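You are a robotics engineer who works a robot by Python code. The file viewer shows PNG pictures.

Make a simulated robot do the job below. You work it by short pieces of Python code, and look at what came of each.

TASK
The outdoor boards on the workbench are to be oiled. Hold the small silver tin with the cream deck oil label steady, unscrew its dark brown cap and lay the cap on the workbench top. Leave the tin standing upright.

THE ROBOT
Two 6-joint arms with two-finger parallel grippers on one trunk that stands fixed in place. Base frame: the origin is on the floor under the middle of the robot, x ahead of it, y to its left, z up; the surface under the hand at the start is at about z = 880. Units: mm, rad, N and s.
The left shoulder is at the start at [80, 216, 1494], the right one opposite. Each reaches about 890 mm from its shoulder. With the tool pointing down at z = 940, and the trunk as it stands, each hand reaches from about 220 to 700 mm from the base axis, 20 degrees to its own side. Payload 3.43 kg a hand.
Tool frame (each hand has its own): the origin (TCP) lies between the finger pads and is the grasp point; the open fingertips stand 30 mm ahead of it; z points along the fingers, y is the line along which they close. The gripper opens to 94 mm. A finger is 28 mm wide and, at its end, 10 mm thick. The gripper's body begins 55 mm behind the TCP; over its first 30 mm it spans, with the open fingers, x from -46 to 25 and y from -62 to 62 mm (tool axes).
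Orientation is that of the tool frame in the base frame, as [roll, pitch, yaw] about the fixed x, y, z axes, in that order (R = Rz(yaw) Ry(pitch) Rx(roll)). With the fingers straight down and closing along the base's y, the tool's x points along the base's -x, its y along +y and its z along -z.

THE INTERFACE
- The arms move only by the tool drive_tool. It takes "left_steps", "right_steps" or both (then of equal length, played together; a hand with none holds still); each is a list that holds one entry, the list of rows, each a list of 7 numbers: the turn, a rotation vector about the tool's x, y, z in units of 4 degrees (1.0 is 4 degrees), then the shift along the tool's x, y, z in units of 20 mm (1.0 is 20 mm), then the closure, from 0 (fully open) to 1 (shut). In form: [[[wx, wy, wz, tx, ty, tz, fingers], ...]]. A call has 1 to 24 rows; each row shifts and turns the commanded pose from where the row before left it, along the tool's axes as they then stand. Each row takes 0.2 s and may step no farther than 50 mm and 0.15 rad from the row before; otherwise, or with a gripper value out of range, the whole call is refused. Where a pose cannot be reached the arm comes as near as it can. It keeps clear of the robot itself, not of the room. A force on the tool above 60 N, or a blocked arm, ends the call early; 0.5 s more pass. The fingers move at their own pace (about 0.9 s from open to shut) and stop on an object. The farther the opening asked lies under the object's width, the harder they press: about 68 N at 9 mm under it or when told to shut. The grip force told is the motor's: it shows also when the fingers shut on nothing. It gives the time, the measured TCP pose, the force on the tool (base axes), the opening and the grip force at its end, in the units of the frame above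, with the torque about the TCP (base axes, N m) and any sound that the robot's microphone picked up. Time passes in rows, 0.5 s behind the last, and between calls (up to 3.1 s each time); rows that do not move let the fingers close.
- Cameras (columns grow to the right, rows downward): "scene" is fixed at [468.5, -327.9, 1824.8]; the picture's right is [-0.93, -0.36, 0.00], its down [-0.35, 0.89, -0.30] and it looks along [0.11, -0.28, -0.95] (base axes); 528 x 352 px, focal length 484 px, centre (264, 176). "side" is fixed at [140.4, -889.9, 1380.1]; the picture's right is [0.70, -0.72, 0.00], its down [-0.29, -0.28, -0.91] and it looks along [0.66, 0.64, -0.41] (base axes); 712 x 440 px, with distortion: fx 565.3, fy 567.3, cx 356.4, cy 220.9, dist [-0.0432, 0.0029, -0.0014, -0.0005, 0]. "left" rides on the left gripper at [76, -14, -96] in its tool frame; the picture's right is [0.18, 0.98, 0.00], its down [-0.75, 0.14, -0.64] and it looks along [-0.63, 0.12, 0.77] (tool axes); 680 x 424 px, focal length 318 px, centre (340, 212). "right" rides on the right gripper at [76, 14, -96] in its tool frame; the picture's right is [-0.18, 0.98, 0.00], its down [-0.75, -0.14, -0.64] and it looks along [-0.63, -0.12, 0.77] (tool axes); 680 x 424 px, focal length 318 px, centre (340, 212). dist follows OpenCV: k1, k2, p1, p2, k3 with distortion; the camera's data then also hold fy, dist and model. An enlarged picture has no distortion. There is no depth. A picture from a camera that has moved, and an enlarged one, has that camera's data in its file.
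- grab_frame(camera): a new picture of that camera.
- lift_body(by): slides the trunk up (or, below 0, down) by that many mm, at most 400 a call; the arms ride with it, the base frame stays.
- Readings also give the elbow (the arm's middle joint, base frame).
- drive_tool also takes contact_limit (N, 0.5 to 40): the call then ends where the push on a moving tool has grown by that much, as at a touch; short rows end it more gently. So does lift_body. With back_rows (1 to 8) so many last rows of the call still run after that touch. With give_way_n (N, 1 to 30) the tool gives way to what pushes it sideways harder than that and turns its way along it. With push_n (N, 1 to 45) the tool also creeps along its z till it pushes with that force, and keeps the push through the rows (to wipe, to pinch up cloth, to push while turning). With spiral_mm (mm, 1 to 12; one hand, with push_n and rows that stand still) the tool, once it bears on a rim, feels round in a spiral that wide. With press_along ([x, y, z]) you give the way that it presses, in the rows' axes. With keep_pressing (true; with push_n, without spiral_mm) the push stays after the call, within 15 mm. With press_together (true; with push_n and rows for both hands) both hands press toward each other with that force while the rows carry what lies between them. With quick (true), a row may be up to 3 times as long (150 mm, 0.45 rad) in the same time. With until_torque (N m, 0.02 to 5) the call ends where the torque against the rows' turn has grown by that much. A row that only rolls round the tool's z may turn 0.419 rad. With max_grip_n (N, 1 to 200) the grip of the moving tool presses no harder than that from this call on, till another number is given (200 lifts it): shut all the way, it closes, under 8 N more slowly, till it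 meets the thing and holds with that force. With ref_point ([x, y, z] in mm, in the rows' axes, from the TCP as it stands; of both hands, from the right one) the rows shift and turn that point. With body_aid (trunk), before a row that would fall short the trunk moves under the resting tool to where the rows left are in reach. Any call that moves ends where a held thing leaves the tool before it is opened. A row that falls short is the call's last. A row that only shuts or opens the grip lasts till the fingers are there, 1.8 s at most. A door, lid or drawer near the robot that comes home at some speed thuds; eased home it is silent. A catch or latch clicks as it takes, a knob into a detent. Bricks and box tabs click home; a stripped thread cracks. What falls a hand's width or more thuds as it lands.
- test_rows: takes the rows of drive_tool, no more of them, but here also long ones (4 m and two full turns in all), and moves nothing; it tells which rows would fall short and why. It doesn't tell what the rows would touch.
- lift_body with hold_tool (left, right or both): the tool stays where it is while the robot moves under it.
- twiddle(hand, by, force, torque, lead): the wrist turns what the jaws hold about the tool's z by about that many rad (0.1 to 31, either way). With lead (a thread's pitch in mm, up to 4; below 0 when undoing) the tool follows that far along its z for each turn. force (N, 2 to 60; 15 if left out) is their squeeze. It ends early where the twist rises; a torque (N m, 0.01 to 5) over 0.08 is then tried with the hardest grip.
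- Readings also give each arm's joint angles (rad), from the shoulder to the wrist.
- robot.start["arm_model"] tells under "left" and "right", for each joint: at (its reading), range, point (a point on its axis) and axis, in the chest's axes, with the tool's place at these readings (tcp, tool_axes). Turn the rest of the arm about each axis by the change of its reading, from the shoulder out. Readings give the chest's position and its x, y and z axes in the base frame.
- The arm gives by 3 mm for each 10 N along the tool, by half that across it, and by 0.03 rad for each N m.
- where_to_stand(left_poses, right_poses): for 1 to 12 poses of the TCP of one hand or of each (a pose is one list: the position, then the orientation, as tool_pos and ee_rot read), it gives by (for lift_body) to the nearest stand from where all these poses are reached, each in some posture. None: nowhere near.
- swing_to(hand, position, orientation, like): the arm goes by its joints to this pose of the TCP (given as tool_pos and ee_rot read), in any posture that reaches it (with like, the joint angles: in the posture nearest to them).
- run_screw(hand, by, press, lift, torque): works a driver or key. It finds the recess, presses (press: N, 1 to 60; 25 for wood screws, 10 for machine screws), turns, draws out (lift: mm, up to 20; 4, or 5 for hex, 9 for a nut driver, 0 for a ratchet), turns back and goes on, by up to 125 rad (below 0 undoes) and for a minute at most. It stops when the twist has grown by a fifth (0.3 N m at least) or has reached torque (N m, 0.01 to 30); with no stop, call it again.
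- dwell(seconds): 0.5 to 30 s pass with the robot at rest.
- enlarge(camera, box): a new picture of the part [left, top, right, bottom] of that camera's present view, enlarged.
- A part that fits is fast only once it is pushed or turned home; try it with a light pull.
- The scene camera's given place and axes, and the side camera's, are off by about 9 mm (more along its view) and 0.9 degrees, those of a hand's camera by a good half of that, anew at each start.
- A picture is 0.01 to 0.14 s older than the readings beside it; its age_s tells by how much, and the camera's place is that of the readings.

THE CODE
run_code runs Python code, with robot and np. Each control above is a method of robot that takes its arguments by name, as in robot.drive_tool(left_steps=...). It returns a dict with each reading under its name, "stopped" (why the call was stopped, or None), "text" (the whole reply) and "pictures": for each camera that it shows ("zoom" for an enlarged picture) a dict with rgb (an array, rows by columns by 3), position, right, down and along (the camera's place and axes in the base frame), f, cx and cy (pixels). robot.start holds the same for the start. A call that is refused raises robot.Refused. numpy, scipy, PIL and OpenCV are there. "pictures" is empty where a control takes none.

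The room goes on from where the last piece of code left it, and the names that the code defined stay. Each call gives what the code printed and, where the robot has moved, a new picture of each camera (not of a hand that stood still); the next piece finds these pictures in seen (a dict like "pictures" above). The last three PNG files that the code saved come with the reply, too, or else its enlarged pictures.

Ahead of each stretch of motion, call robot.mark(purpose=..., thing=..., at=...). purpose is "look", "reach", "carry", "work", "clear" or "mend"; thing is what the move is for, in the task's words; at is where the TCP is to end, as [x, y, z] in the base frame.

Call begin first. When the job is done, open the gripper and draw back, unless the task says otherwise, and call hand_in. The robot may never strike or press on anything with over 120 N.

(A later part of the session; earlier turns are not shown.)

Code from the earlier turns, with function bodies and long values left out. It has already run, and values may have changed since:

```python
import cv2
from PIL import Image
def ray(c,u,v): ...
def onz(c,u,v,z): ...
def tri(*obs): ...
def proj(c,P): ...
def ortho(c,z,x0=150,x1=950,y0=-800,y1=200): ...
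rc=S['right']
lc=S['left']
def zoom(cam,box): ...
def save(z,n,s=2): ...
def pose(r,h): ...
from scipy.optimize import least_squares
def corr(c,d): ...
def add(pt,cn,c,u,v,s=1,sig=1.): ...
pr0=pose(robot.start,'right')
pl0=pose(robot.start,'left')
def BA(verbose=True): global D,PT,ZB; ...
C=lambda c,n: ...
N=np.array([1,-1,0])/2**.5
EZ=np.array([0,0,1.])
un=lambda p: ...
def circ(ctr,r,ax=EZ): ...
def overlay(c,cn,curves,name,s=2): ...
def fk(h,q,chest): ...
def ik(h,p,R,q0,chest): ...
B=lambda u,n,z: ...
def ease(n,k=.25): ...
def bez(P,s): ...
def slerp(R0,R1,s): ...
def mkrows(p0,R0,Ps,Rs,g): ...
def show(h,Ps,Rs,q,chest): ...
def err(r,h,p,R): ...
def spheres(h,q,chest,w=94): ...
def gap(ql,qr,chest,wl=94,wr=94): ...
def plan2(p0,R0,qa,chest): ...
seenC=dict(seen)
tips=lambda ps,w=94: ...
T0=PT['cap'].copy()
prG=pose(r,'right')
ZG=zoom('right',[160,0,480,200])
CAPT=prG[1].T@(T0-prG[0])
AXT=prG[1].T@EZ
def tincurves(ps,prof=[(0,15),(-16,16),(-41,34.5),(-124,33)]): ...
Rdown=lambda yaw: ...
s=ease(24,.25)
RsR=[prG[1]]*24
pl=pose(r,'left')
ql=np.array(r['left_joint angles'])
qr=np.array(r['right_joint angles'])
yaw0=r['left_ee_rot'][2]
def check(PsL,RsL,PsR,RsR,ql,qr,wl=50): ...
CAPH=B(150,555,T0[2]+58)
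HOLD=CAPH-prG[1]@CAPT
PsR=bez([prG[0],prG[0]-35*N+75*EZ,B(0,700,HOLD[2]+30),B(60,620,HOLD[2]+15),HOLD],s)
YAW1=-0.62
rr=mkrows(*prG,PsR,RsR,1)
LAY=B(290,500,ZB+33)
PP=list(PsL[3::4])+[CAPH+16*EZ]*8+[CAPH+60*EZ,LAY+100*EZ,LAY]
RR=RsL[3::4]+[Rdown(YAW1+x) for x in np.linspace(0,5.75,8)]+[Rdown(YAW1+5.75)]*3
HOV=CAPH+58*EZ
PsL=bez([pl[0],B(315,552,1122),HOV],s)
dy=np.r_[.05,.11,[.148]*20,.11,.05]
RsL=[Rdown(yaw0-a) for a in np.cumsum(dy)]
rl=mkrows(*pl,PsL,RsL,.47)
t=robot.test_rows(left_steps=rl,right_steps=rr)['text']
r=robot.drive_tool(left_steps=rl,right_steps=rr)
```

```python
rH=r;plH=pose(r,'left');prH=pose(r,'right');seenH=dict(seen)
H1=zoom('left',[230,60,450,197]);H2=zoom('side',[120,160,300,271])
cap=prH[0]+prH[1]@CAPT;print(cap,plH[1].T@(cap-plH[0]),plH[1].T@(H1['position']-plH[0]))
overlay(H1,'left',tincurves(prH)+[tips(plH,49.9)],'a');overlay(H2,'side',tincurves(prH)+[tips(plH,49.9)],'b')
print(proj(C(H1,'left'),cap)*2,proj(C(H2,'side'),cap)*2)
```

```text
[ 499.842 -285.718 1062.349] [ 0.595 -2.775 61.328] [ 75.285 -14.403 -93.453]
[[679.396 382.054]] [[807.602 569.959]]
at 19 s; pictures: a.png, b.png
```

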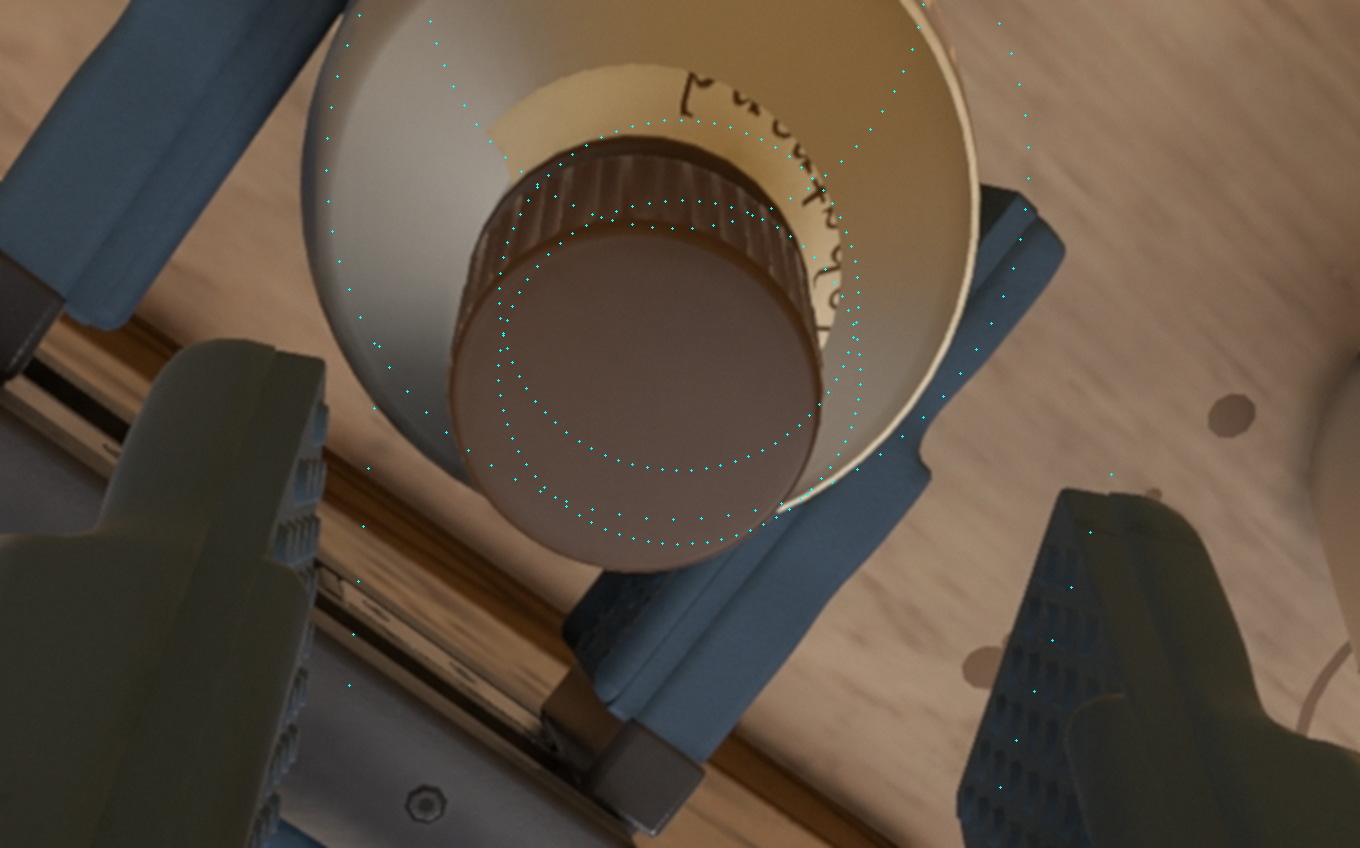

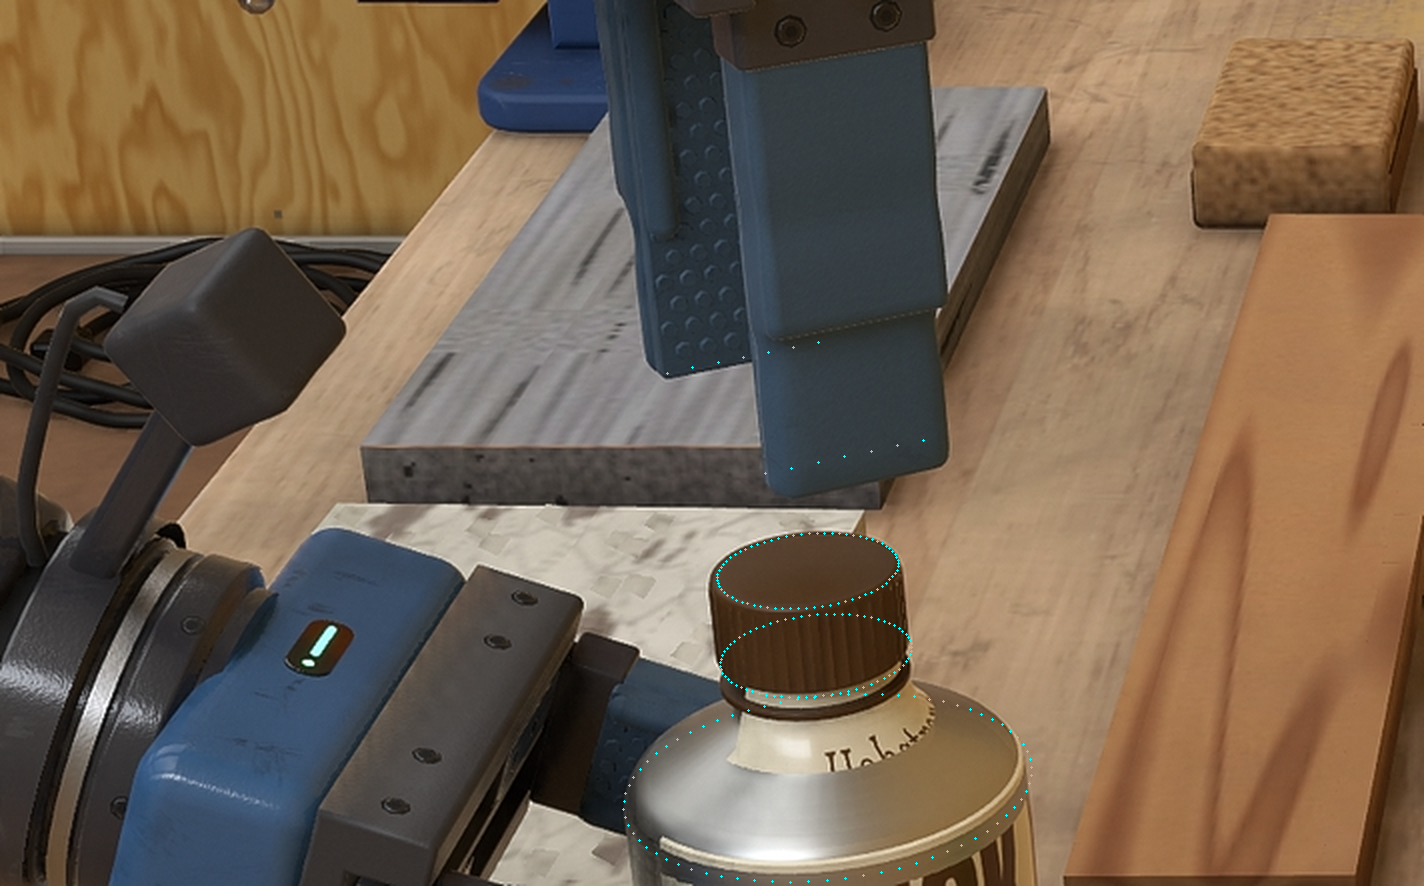

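```python
def toolcam(c0,cn,ps):
    c=C(c0,cn);return {'position':ps[1].T@(c['position']-ps[0]),**{k:ps[1].T@c[k] for k in('right','down','along')}}
TC={'left':toolcam(lc,'left',pl0),'right':toolcam(rc,'right',pr0)}
def intool(c,h): return {**c,**TC[h]}
c=intool(H1,'left');I3=(np.zeros(3),np.eye(3))
print('tips',proj(c,np.array([[13.3,-24.95,30],[13.3,24.95,30],[-13.3,24.95,30]]))*2,'seen (324,359),(1063,489),(957,795)')
edge=np.array([(451,395),(821,400),(636,220),(636,573),(500,272),(768,272),(770,520),(503,520)])/2
for z in (59,61,63):
    P=np.array([onz(c,*e,z+.7) for e in edge])
    f=least_squares(lambda x:np.linalg.norm(P[:,:2]-x[:2],axis=1)-x[2],[0,0,15]);print(z,f.x,f.fun.round(1))
c=intool(ZG,'right')
ctr=CAPT.copy()
edge=np.array([(207,185),(345,0),(756,0),(260,62),(779,70),(400,288),(600,238),(720,158)])/2
e1=np.array([0,1,0.]);e2=np.cross(AXT,e1)
for dz in(-2,-1,0,1):
    P=[]
    for e in edge:
        p,d=ray(c,*e);X=p+d*((ctr+dz*AXT-p)@AXT)/(d@AXT);P.append([(X-ctr)@e1,(X-ctr)@e2])
    P=np.array(P);f=least_squares(lambda x:np.linalg.norm(P-x[:2],axis=1)-x[2],[0,0,15]);print(dz,f.x,f.fun.round(1))
```

```text
tips [[ 330.407  360.558]
 [1057.477  486.742]
 [ 953.22   795.242]] seen (324,359),(1063,489),(957,795)
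59 [ 0.095 -2.821 15.506] [-0.2 -0.1  0.   0.1  0.1  0.1 -0.   0.1]
61 [-0.826 -2.702 15.708] [-0.2 -0.1  0.   0.1  0.1  0.1 -0.   0.1]
63 [-1.747 -2.582 15.91 ] [-0.2 -0.1  0.   0.1  0.1  0.1 -0.   0.1]
-2 [-0.056  2.518 16.614] [-0.5  0.3 -0.6  0.2  0.2 -0.   0.2  0.2]
-1 [ 0.41   0.524 16.186] [-0.5  0.3 -0.6  0.2  0.2 -0.   0.2  0.2]
0 [ 0.877 -1.47  15.758] [-0.4  0.3 -0.6  0.2  0.2 -0.   0.2  0.2]
1 [ 1.343 -3.464 15.33 ] [-0.4  0.3 -0.5  0.2  0.2 -0.   0.2  0.2]
at 19 s; pictures: none, as the robot has not moved
```

```python
capL=plH[0]+plH[1]@[-.3,-2.7,61]
YAW1=rH['left_ee_rot'][2]-.33;PL=capL+17*EZ
s=ease(8,.3);PsL=bez([plH[0],PL+25*EZ,PL],s);RsL=slerp(plH[1],Rdown(YAW1),s)
rl=mkrows(*plH,PsL,RsL,.47)
t=robot.test_rows(left_steps=rl)['text'];print(t);assert t.startswith('every')
robot.mark(purpose='reach',thing='dark brown cap',at=PL.round(1).tolist())
r=robot.drive_tool(left_steps=rl);print(r['text']);e=err(r,'left',PL,RsL[-1]);print(e)
H3=zoom('left',[200,100,480,275]);H4=zoom('side',[140,180,300,279])
def ovl_tool(c,h,curves,name):
    im=np.array(Image.fromarray(c['rgb']).resize((c['rgb'].shape[1]*2,c['rgb'].shape[0]*2),Image.LANCZOS))
    for cu in curves:
        for q in proj(intool(c,h),cu)*2: cv2.circle(im,(int(round(q[0])),int(round(q[1]))),1,(0,255,255),-1)
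    Image.fromarray(im).save(name+'.png')
ovl_tool(H3,'left',[circ([0,0,17.7],15.7),tips(I3,r['left_width'])],'a');save(H4,'b')
```

```text
every row is in reach
t: 20.7
left_tool_pos: [499.7, -285.9, 1080.3]
left_ee_rot: [-3.134, 0.001, -0.575]
left_wrist_force: [0.1, -0.8, 0.1]
left_moment: [-0.02, 0.0, 0.03]
left_width: 49.9
left_grasp_force: 0.1
left_joint angles: [-0.876, 1.07, 0.0, 0.719, -0.007, -1.791, -2.843]
left_elbow: [294.8, -41.8, 1252.9]
right_tool_pos: [493.0, -279.5, 994.1]
right_ee_rot: [3.14, -1.223, -0.786]
right_wrist_force: [0.0, -0.1, -2.3]
right_moment: [0.01, 0.02, -0.02]
right_width: 69.6
right_grasp_force: 67.7
right_joint angles: [-0.258, -0.188, 0.0, 1.979, -1.08, -1.176, -1.984]
right_elbow: [48.9, -227.6, 1027.3]
left joints allow a turn about the tool's z of: [0.175, -5.76]
trunk travel left (down, up): [-725.0, 115.0]
chest position: [2.1, 0.3, 1393.6]
chest axes: [[1.0, 0.0, -0.0004], [0.0, 1.0, 0.0004], [0.0004, -0.0004, 1.0]]
stops so far: 1, the hardest at 65 N
(array([ 0.743, -0.328,  0.62 ]), array([ 0.007, -0.003, -0.001]))
at 21 s; pictures: scene, left, side, a.png, b.png
```

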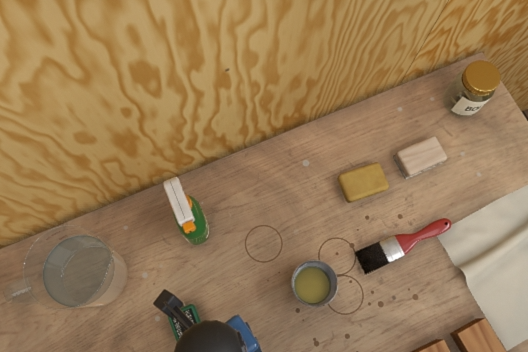

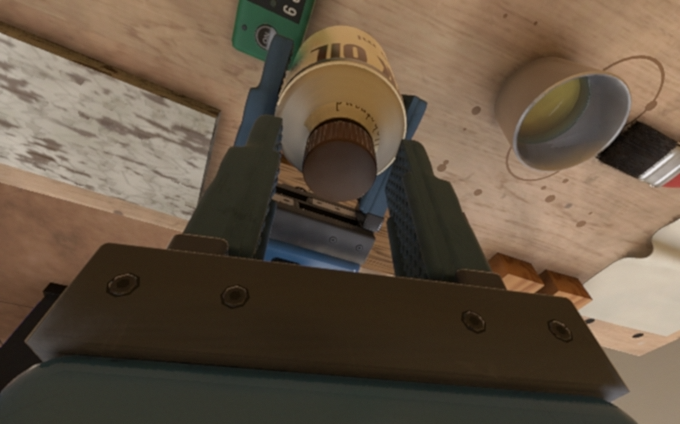

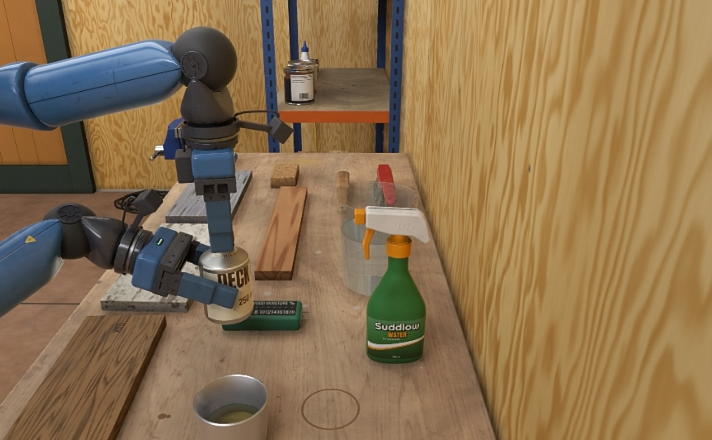

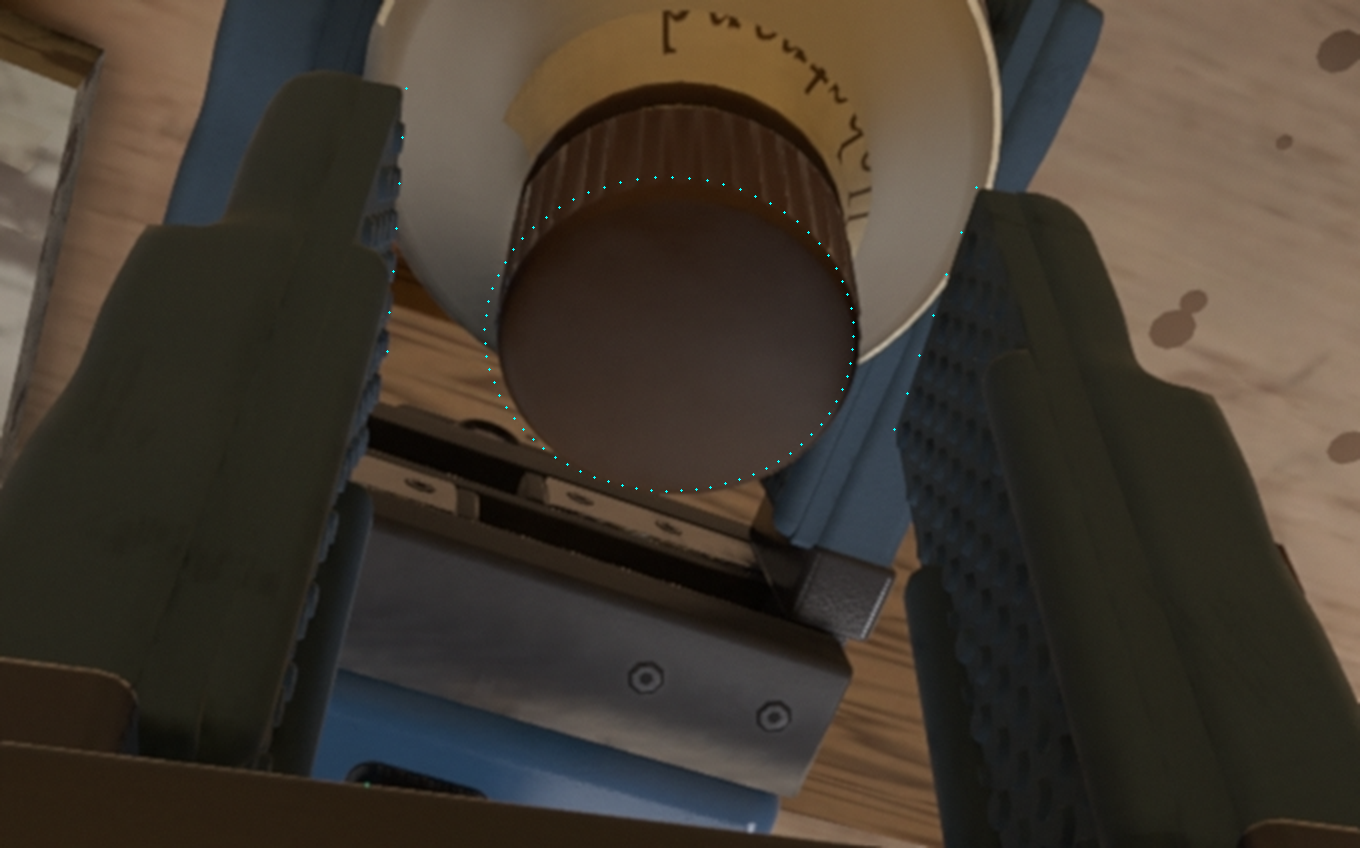

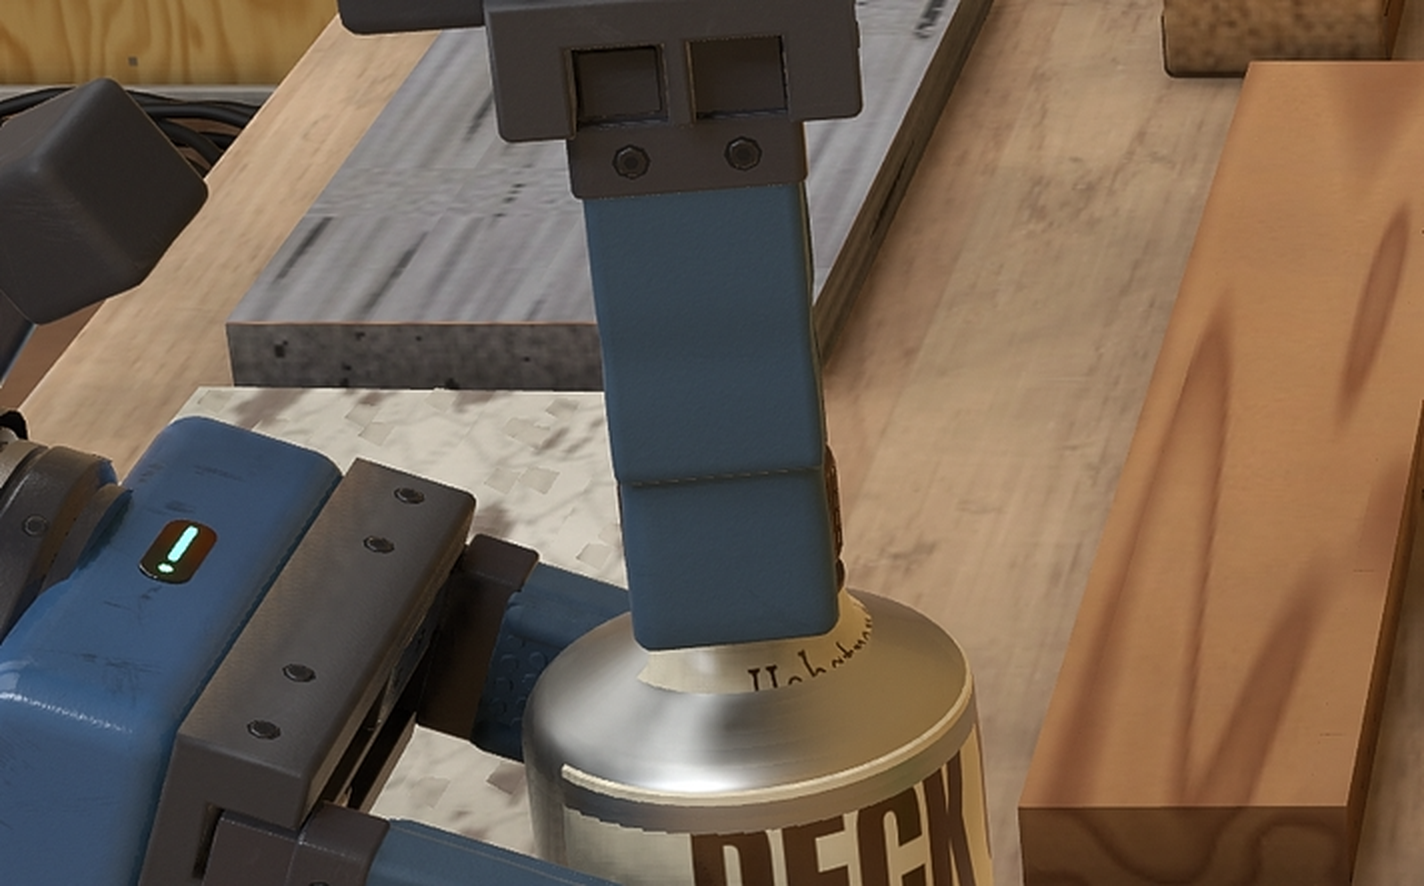

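```python
def brief(r):
    print({k:r[k] for k in r if any(x in k for x in('tool_pos','ee_rot','force','moment','width','stopped','allow','sound'))})
    print([l for l in r['text'].split('\n') if not l.startswith(('left_','right_','chest','trunk'))])
r=robot.drive_tool(left_steps=[[[0,0,0,0,0,0,1]]]);brief(r);rK=r
assert r['stopped'] is None and 26<r['left_width']<35 and np.linalg.norm(r['left_wrist_force'])<12
robot.mark(purpose='work',thing='dark brown cap',at=(PL+3*EZ).round(1).tolist())
def turnrows(das,lead=3.2): return [[[0,0,float(-a/np.radians(4)),0,0,float(-a*lead/2/np.pi/20),1] for a in das]]
r=robot.drive_tool(left_steps=turnrows([.05,.1]+[.148]*13));brief(r)
save(zoom('right',[160,0,480,200]),'a',1);save(zoom('side',[140,180,330,330]),'b',1)
```

```text
{'stopped': None, 'left_tool_pos': [499.2, -285.8, 1080.1], 'left_ee_rot': [-3.136, 0.002, -0.575], 'left_wrist_force': [0.0, -1.8, 1.2], 'left_mean force': [-0.25, -0.58, 0.44], 'left_moment': [-0.05, 0.0, 0.02], 'left_width': 30.0, 'left_grasp_force': 68.4, 'right_tool_pos': [493.1, -279.0, 993.9], 'right_ee_rot': [3.134, -1.225, -0.78], 'right_wrist_force': [0.7, 1.7, -4.3], 'right_mean force': [0.14, 0.53, -3.06], 'right_moment': [-0.05, 0.08, -0.01], 'right_width': 69.6, 'right_grasp_force': 67.2, "left joints allow a turn about the tool's z of": [0.175, -5.76]}
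['t: 22.0', "left joints allow a turn about the tool's z of: [0.175, -5.76]", 'stops so far: 1, the hardest at 65 N']
{'stopped': None, 'left_tool_pos': [499.3, -285.1, 1080.8], 'left_ee_rot': [3.141, -0.002, 1.498], 'left_wrist_force': [0.4, -2.3, 2.5], 'left_moment': [-0.26, 0.03, -0.05], 'left_width': 30.0, 'left_grasp_force': 68.6, 'right_tool_pos': [493.5, -278.6, 994.5], 'right_ee_rot': [-3.133, -1.224, -0.798], 'right_wrist_force': [0.0, 2.9, -4.3], 'right_moment': [0.09, -0.03, 0.07], 'right_width': 69.3, 'right_grasp_force': 65.8, "left joints allow a turn about the tool's z of": [2.094, -3.665]}
['t: 25.4', "left joints allow a turn about the tool's z of: [2.094, -3.665]", 'stops so far: 1, the hardest at 65 N']
at 25 s; pictures: scene, left, side, a.png, b.png
```

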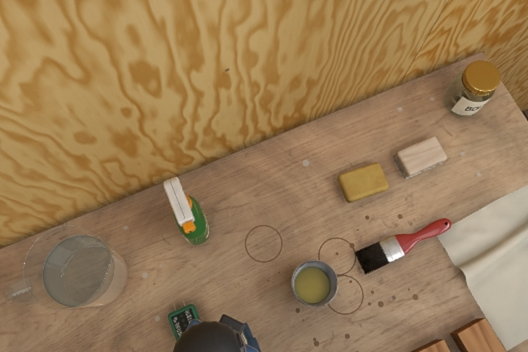

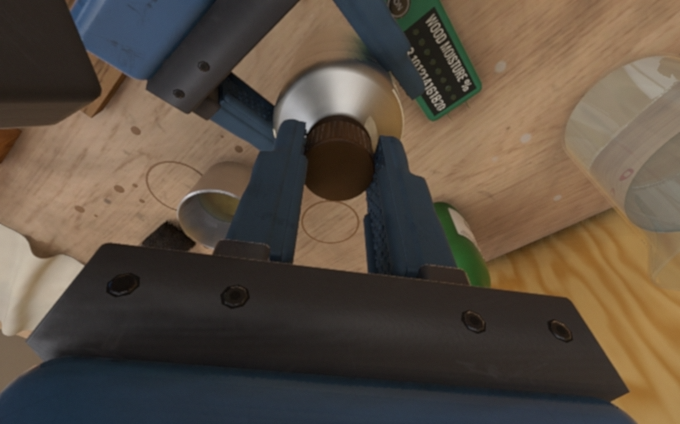

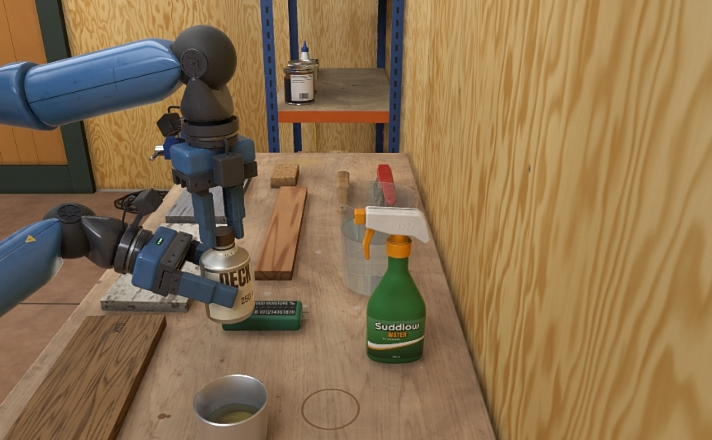

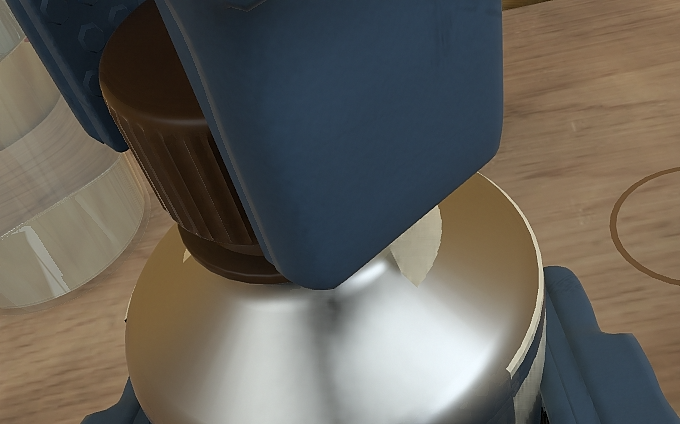

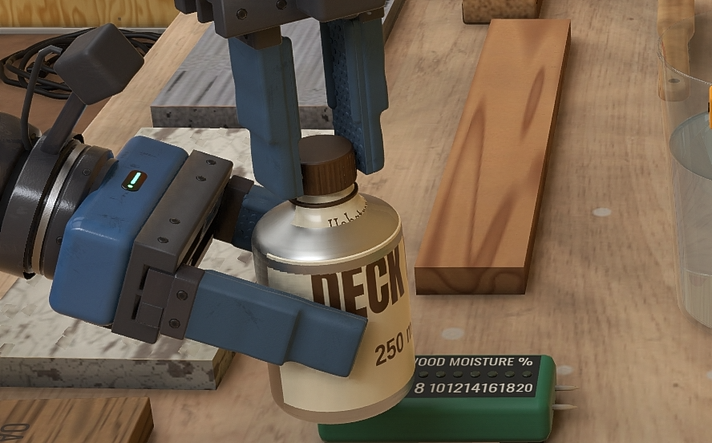

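```python
r=robot.drive_tool(left_steps=turnrows([.1]+[.149]*22+[.1],lead=5));brief(r)
save(zoom('right',[160,0,480,200]),'a',2);save(zoom('side',[170,200,290,275]),'b',1)
```

```text
{'stopped': None, 'left_tool_pos': [499.6, -285.6, 1082.5], 'left_ee_rot': [-3.137, -0.002, -1.302], 'left_wrist_force': [-0.6, -2.2, 2.4], 'left_moment': [-0.06, -0.04, 0.0], 'left_width': 30.0, 'left_grasp_force': 67.8, 'right_tool_pos': [493.4, -279.0, 994.4], 'right_ee_rot': [3.131, -1.225, -0.775], 'right_wrist_force': [-0.1, 2.3, -5.2], 'right_moment': [-0.11, 0.03, 0.05], 'right_width': 69.3, 'right_grasp_force': 66.2, "left joints allow a turn about the tool's z of": [5.585, -0.175]}
['t: 30.5', "left joints allow a turn about the tool's z of: [5.585, -0.175]", 'stops so far: 1, the hardest at 65 N']
at 30 s; pictures: scene, left, side, a.png, b.png
```

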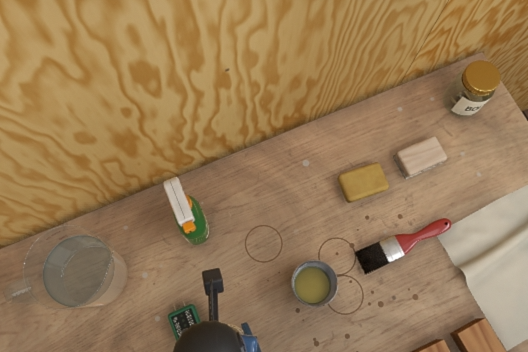

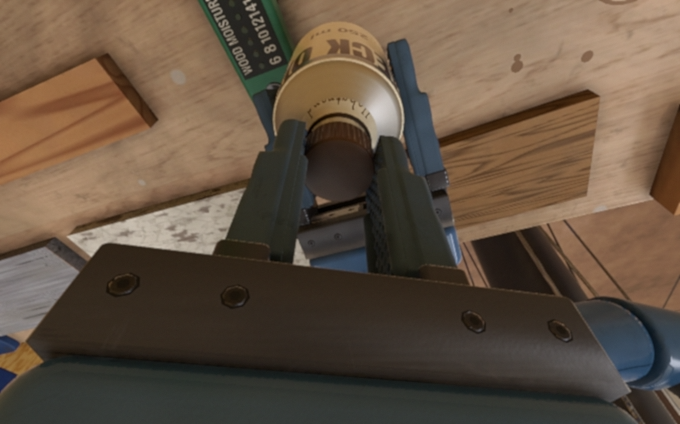

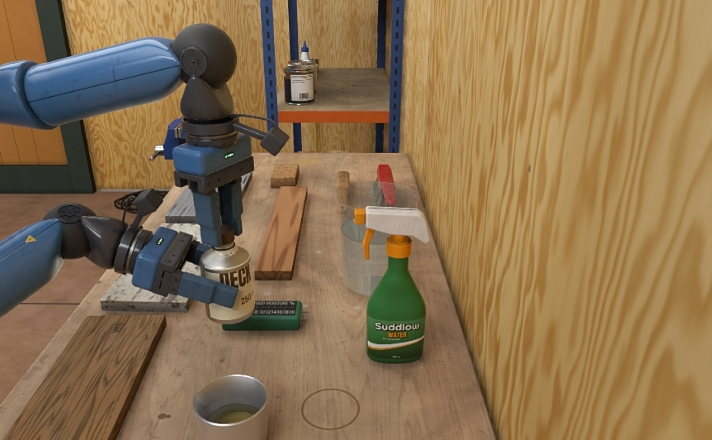

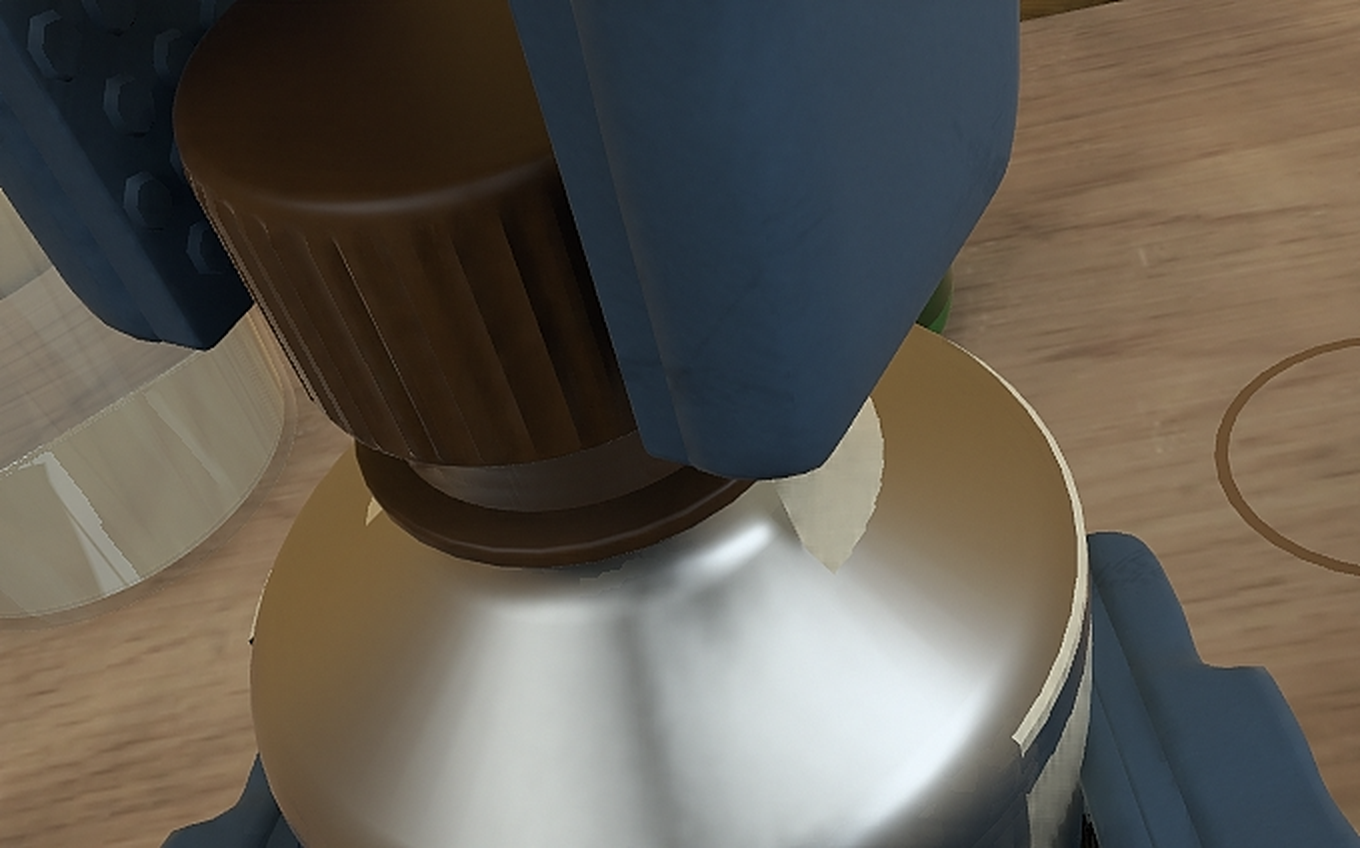

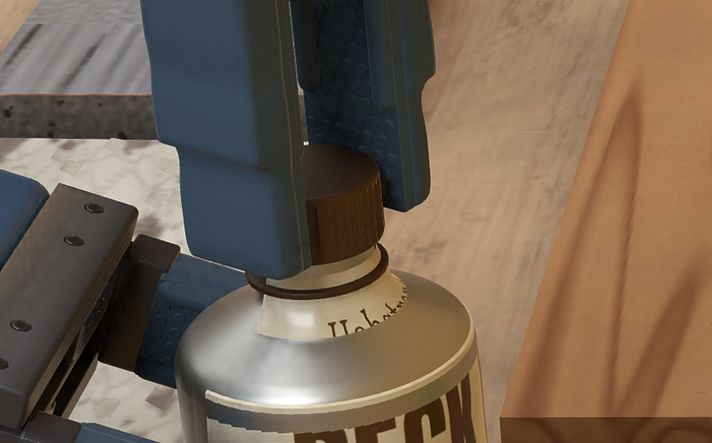

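```python
rows=[[[0,0,0,0,0,-d/20,1] for d in [1,1,1,1,1,1,1.5,2,3,4,5,5,5]]]
r=robot.drive_tool(left_steps=rows,contact_limit=7);brief(r)
save(zoom('right',[160,0,480,200]),'a',1);save(zoom('side',[150,170,310,280]),'b',1)
```

```text
{'stopped': None, 'left_tool_pos': [498.5, -284.8, 1113.2], 'left_ee_rot': [-3.137, 0.001, -1.306], 'left_wrist_force': [-0.2, -0.4, 0.6], 'left_moment': [-0.05, -0.01, 0.04], 'left_width': 30.0, 'left_grasp_force': 68.1, 'right_tool_pos': [493.5, -279.6, 994.9], 'right_ee_rot': [3.139, -1.224, -0.788], 'right_wrist_force': [0.3, -0.7, -3.1], 'right_moment': [0.02, 0.0, 0.0], 'right_width': 69.3, 'right_grasp_force': 65.9, "left joints allow a turn about the tool's z of": [5.585, -0.175]}
['t: 33.4', "left joints allow a turn about the tool's z of: [5.585, -0.175]", 'stops so far: 1, the hardest at 65 N']
at 33 s; pictures: scene, left, side, a.png, b.png
```

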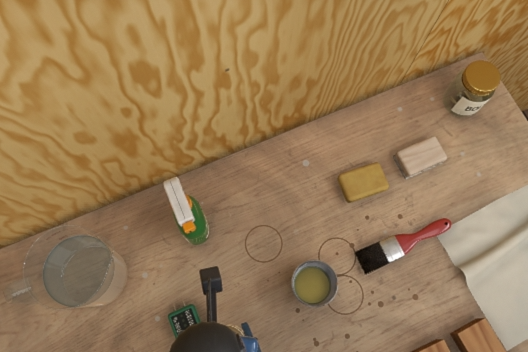

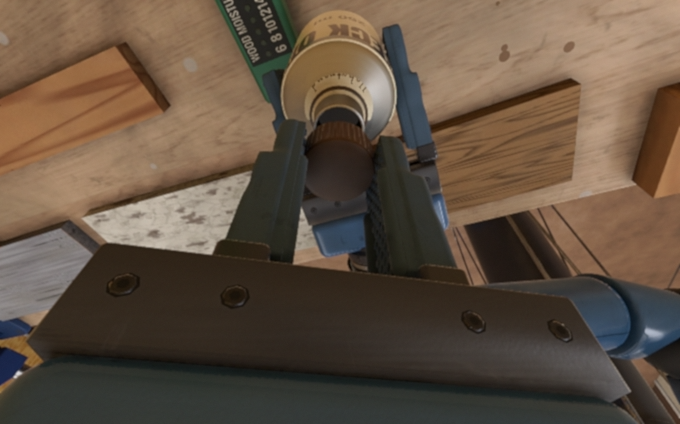

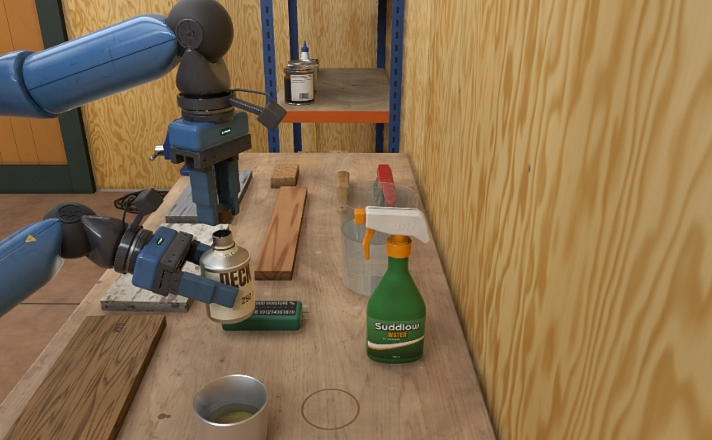

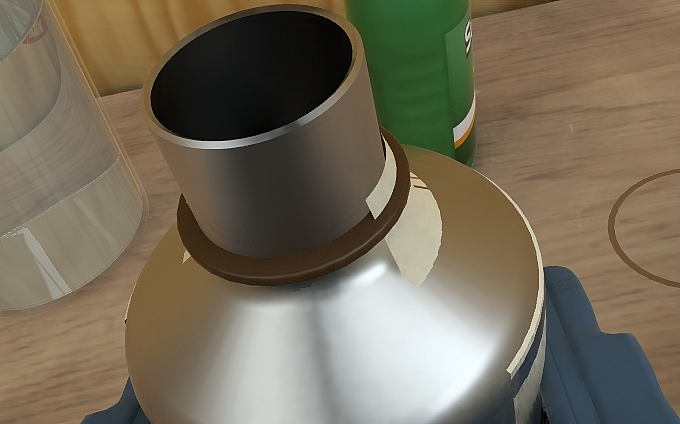

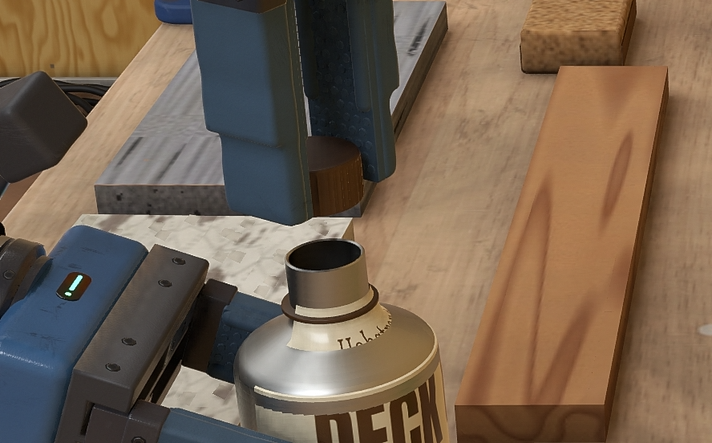

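```python
pl=pose(r,'left');pr=pose(r,'right');ql=np.array(r['left_joint angles']);qr=np.array(r['right_joint angles'])
LAY=B(292,505,ZB+34)
overlay(seenC['left'],'left',[circ(LAY-34*EZ,16),circ(LAY-34*EZ,38)],'a',1)
SET=prG[0]-14*N
s=ease(24,.25);sr_=np.r_[0,0,ease(22,.28)]
yl=r['left_ee_rot'][2]
PsL=bez([pl[0],B(290,520,1125),B(292,505,1080),LAY+9*EZ],s);RsL=slerp(pl[1],Rdown(yl),s)
PsR=bez([pr[0],B(60,620,HOLD[2]+15),B(0,700,HOLD[2]+30),SET-25*N+75*EZ,SET+7*EZ],sr_);RsR=slerp(pr[1],prG[1],s)
a,b=check(PsL,RsL,PsR,RsR,ql,qr,30)
rl=mkrows(*pl,PsL,RsL,1);rr=mkrows(*pr,PsR,RsR,1)
print(robot.test_rows(left_steps=rl,right_steps=rr)['text'])
print(robot.test_rows(left_steps=mkrows(*pl,list(PsL[3::4])+[LAY-6*EZ],RsL[3::4]+RsL[-1:],1),right_steps=mkrows(*pr,list(PsR[3::4])+[SET-4*EZ],RsR[3::4]+RsR[-1:],1))['text'])
```

```text
0 [ 152.  554. 1113.] [-1.88  2.71] True [151. 547. 995.] True (33, 'finger', 'cam') spray 143 cup 101
1 [ 157.  553. 1114.] [-1.88  2.7 ] True [151. 547. 995.] True (32, 'finger', 'cam') spray 143 cup 101
2 [ 163.  551. 1114.] [-1.9   2.69] True [150. 548. 995.] True (31, 'finger', 'cam') spray 142 cup 99
3 [ 173.  548. 1115.] [-1.91  2.68] True [145. 551. 996.] True (30, 'finger', 'cam') spray 138 cup 95
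4 [ 185.  545. 1115.] [-1.93  2.66] True [138. 557. 997.] True (34, 'finger', 'cam') spray 132 cup 89
5 [ 200.  541. 1115.] [-1.95  2.63] True [128. 566. 999.] True (39, 'finger', 'body') spray 123 cup 81
6 [ 216.  537. 1113.] [-1.97  2.61] True [ 116.  577. 1001.] True (45, 'finger', 'body') spray 113 cup 70
7 [ 232.  532. 1111.] [-1.98  2.58] True [ 102.  591. 1004.] True (59, 'finger', 'body') spray 101 cup 56
8 [ 247.  527. 1105.] [-1.98  2.56] True [  86.  608. 1007.] True (80, 'finger', 'body') spray 90 cup 44
9 [ 260.  522. 1097.] [-1.98  2.54] True [  72.  626. 1009.] True (105, 'finger', 'body') spray 80 cup 36
10 [ 271.  518. 1085.] [-1.97  2.52] True [  58.  645. 1011.] True (131, 'finger', 'body') spray 73 cup 35
11 [ 279.  514. 1071.] [-1.94  2.51] True [  46.  665. 1013.] True (144, 'body', 'fore') spray 63 cup 39
12 [ 284.  512. 1055.] [-1.91  2.5 ] True [  36.  685. 1013.] True (153, 'body', 'fore') spray 53 cup 49
13 [ 287.  510. 1039.] [-1.88  2.49] True [  27.  707. 1012.] True (163, 'body', 'fore') spray 46 cup 62
14 [ 289.  508. 1022.] [-1.84  2.49] True [  20.  729. 1010.] True (174, 'body', 'fore') spray 44 cup 72
15 [ 291.  507. 1005.] [-1.8   2.49] True [  14.  751. 1006.] True (185, 'body', 'fore') spray 47 cup 74
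16 [291. 506. 989.] [-1.75  2.48] True [  10.  773. 1000.] True (188, 'cam', 'fore') spray 50 cup 73
17 [292. 506. 972.] [-1.71  2.48] True [  7. 794. 992.] True (191, 'cam', 'fore') spray 52 cup 67
18 [292. 505. 956.] [-1.66  2.48] True [  6. 812. 981.] True (194, 'cam', 'fore') spray 52 cup 58
19 [292. 505. 944.] [-1.62  2.48] True [  6. 825. 970.] True (196, 'cam', 'fore') spray 49 cup 49
20 [292. 505. 934.] [-1.58  2.48] True [  6. 833. 960.] True (198, 'cam', 'fore') spray 47 cup 42
21 [292. 505. 927.] [-1.56  2.48] True [  6. 838. 952.] True (199, 'cam', 'fore') spray 46 cup 37
22 [292. 505. 923.] [-1.54  2.48] True [  6. 840. 947.] True (199, 'cam', 'fore') spray 46 cup 34
23 [292. 505. 922.] [-1.54  2.48] True [  6. 841. 945.] True (199, 'cam', 'fore') spray 46 cup 32
every row is in reach
every row is in reach
at 33 s; pictures: scene, side, a.png
```

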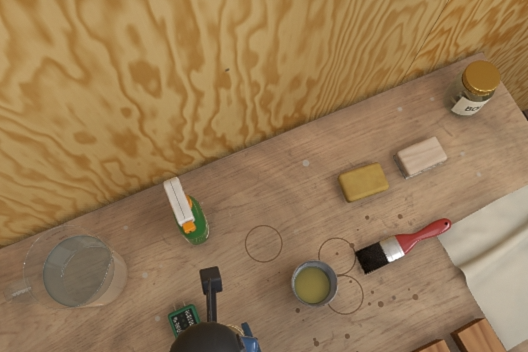

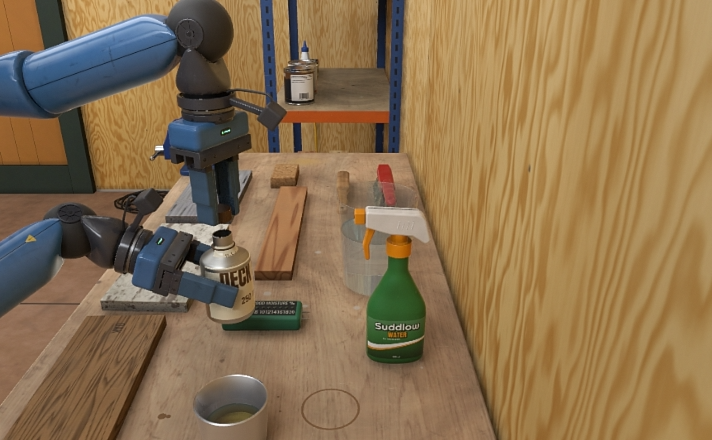

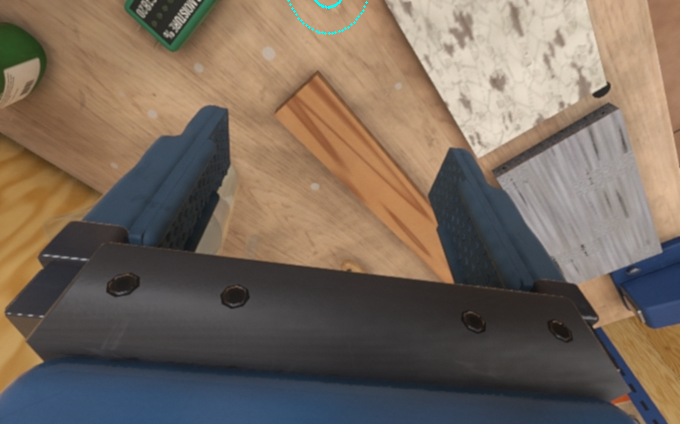

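```python
robot.mark(purpose='carry',thing='dark brown cap',at=LAY.round(1).tolist())
r=robot.drive_tool(left_steps=rl,right_steps=rr);brief(r)
print(err(r,'left',PsL[-1],RsL[-1]),err(r,'right',PsR[-1],RsR[-1]))
assert r['stopped'] is None
r=robot.drive_tool(left_steps=[[[0,0,0,0,0,d/20,1] for d in [2,2,2,1.5,1,1,1,1,1,1,1,1]]],contact_limit=2.5);brief(r)
save(zoom('side',[150,230,310,340]),'a',1);save(zoom('side',[350,310,540,440]),'b',1)
```

```text
{'stopped': None, 'left_tool_pos': [563.4, -149.0, 921.6], 'left_ee_rot': [-3.139, 0.004, -1.307], 'left_wrist_force': [-0.1, 0.0, -0.2], 'left_moment': [0.01, -0.02, 0.03], 'left_width': 30.0, 'left_grasp_force': 68.1, 'right_tool_pos': [597.9, -589.5, 944.0], 'right_ee_rot': [3.137, -1.223, -0.786], 'right_wrist_force': [0.4, 0.4, -2.7], 'right_moment': [0.05, 0.0, -0.01], 'right_width': 69.3, 'right_grasp_force': 65.7, "left joints allow a turn about the tool's z of": [5.411, -0.524], "right joints allow a turn about the tool's z of": [5.411, -0.524]}
['t: 39.4', "left joints allow a turn about the tool's z of: [5.411, -0.524]", "right joints allow a turn about the tool's z of: [5.411, -0.524]", 'stops so far: 1, the hardest at 65 N']
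(array([-0.164,  1.614,  0.06 ]), array([ 0.005, -0.001, -0.001])) (array([-0.801,  0.601, -1.2  ]), array([ 0.   ,  0.002, -0.001]))
{'stopped': "stopped in row 10 (left hand): the force on the tool changed by as much as was asked; the commanded pose now lies on the row's line, as far along as the tool got", 'left_tool_pos': [562.9, -149.2, 911.9], 'left_ee_rot': [-3.139, 0.004, -1.307], 'left_wrist_force': [0.3, 0.5, 0.3], 'left_moment': [-0.02, 0.03, -0.03], 'left_width': 30.0, 'left_grasp_force': 67.8, 'right_tool_pos': [598.1, -589.6, 943.9], 'right_ee_rot': [3.139, -1.224, -0.788], 'right_wrist_force': [0.1, 0.6, -2.4], 'right_moment': [0.0, 0.05, 0.0], 'right_width': 69.3, 'right_grasp_force': 66.3, "left joints allow a turn about the tool's z of": [5.411, -0.524], 'stopped in row 10 (left hand)': "the force on the tool changed by as much as was asked; the commanded pose now lies on the row's line, as far along as the tool got"}
['t: 41.9', "left joints allow a turn about the tool's z of: [5.411, -0.524]", 'stops so far: 1, the hardest at 65 N', "stopped in row 10 (left hand): the force on the tool changed by as much as was asked; the commanded pose now lies on the row's line, as far along as the tool got"]
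at 42 s; pictures: scene, right, left, side, a.png, b.png
```

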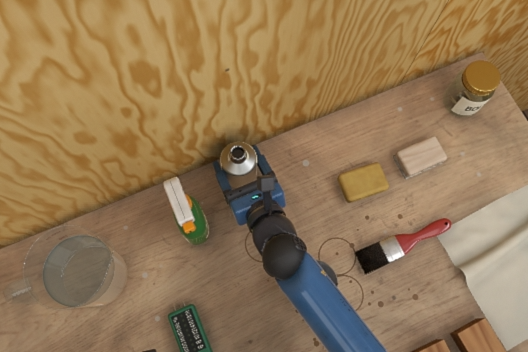

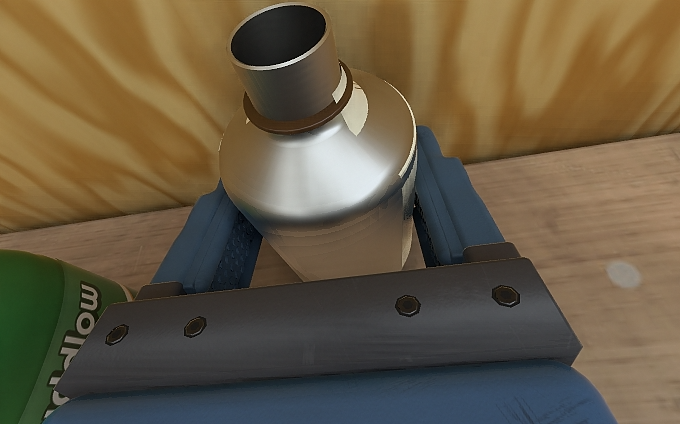

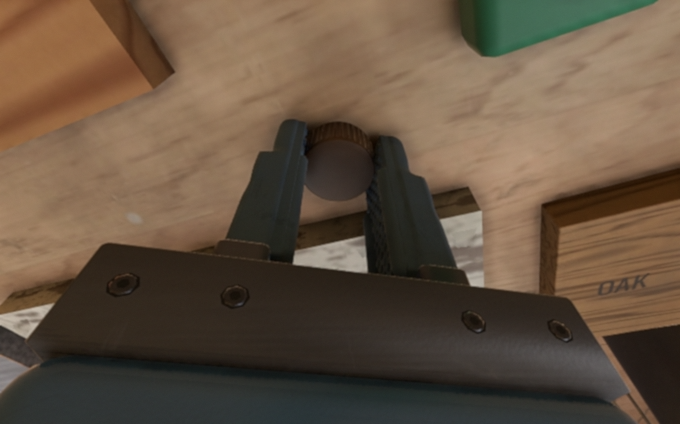

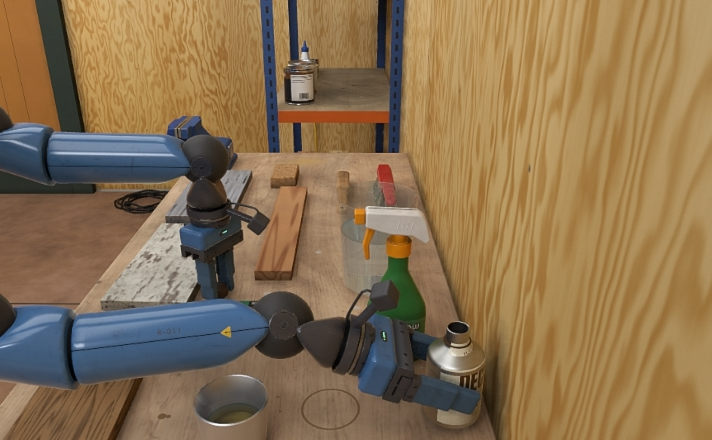

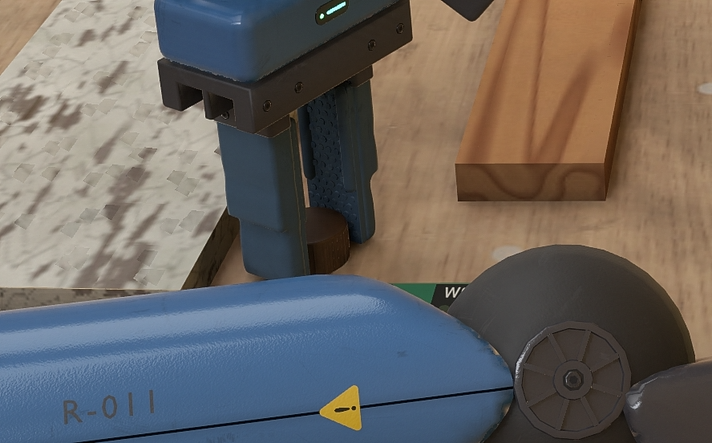

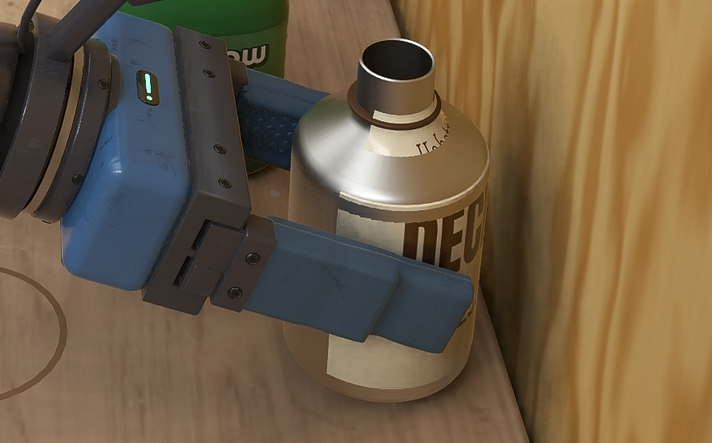

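```python
pr=pose(r,'right');dz=np.cumsum([1.5,1.5,1,1,1,1,1,1,1,1])
robot.mark(purpose='carry',thing='small silver tin with the cream deck oil label',at=SET.round(1).tolist())
r=robot.drive_tool(left_steps=[[[0,0,0,0,0,0,.47]]*10],right_steps=mkrows(*pr,[pr[0]-d*EZ for d in dz],[pr[1]]*10,1),contact_limit=3.5);brief(r)
```

```text
{'stopped': "stopped in row 10 (right hand): the force on the tool changed by as much as was asked; the commanded pose now lies on the row's line, as far along as the tool got", 'left_tool_pos': [563.1, -149.6, 911.5], 'left_ee_rot': [-3.139, 0.006, -1.307], 'left_wrist_force': [-0.2, 0.3, -0.3], 'left_moment': [-0.01, -0.04, 0.03], 'left_width': 50.1, 'left_grasp_force': 0.0, 'right_tool_pos': [599.7, -589.2, 937.2], 'right_ee_rot': [3.137, -1.224, -0.786], 'right_wrist_force': [-0.9, -0.4, -1.2], 'right_moment': [0.01, 0.04, 0.0], 'right_width': 69.3, 'right_grasp_force': 66.2, "left joints allow a turn about the tool's z of": [5.411, -0.524], "right joints allow a turn about the tool's z of": [5.411, -0.524], 'stopped in row 10 (right hand)': "the force on the tool changed by as much as was asked; the commanded pose now lies on the row's line, as far along as the tool got"}
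['t: 44.4', "left joints allow a turn about the tool's z of: [5.411, -0.524]", "right joints allow a turn about the tool's z of: [5.411, -0.524]", 'stops so far: 1, the hardest at 65 N', "stopped in row 10 (right hand): the force on the tool changed by as much as was asked; the commanded pose now lies on the row's line, as far along as the tool got"]
at 44 s; pictures: scene, right, left, side
```

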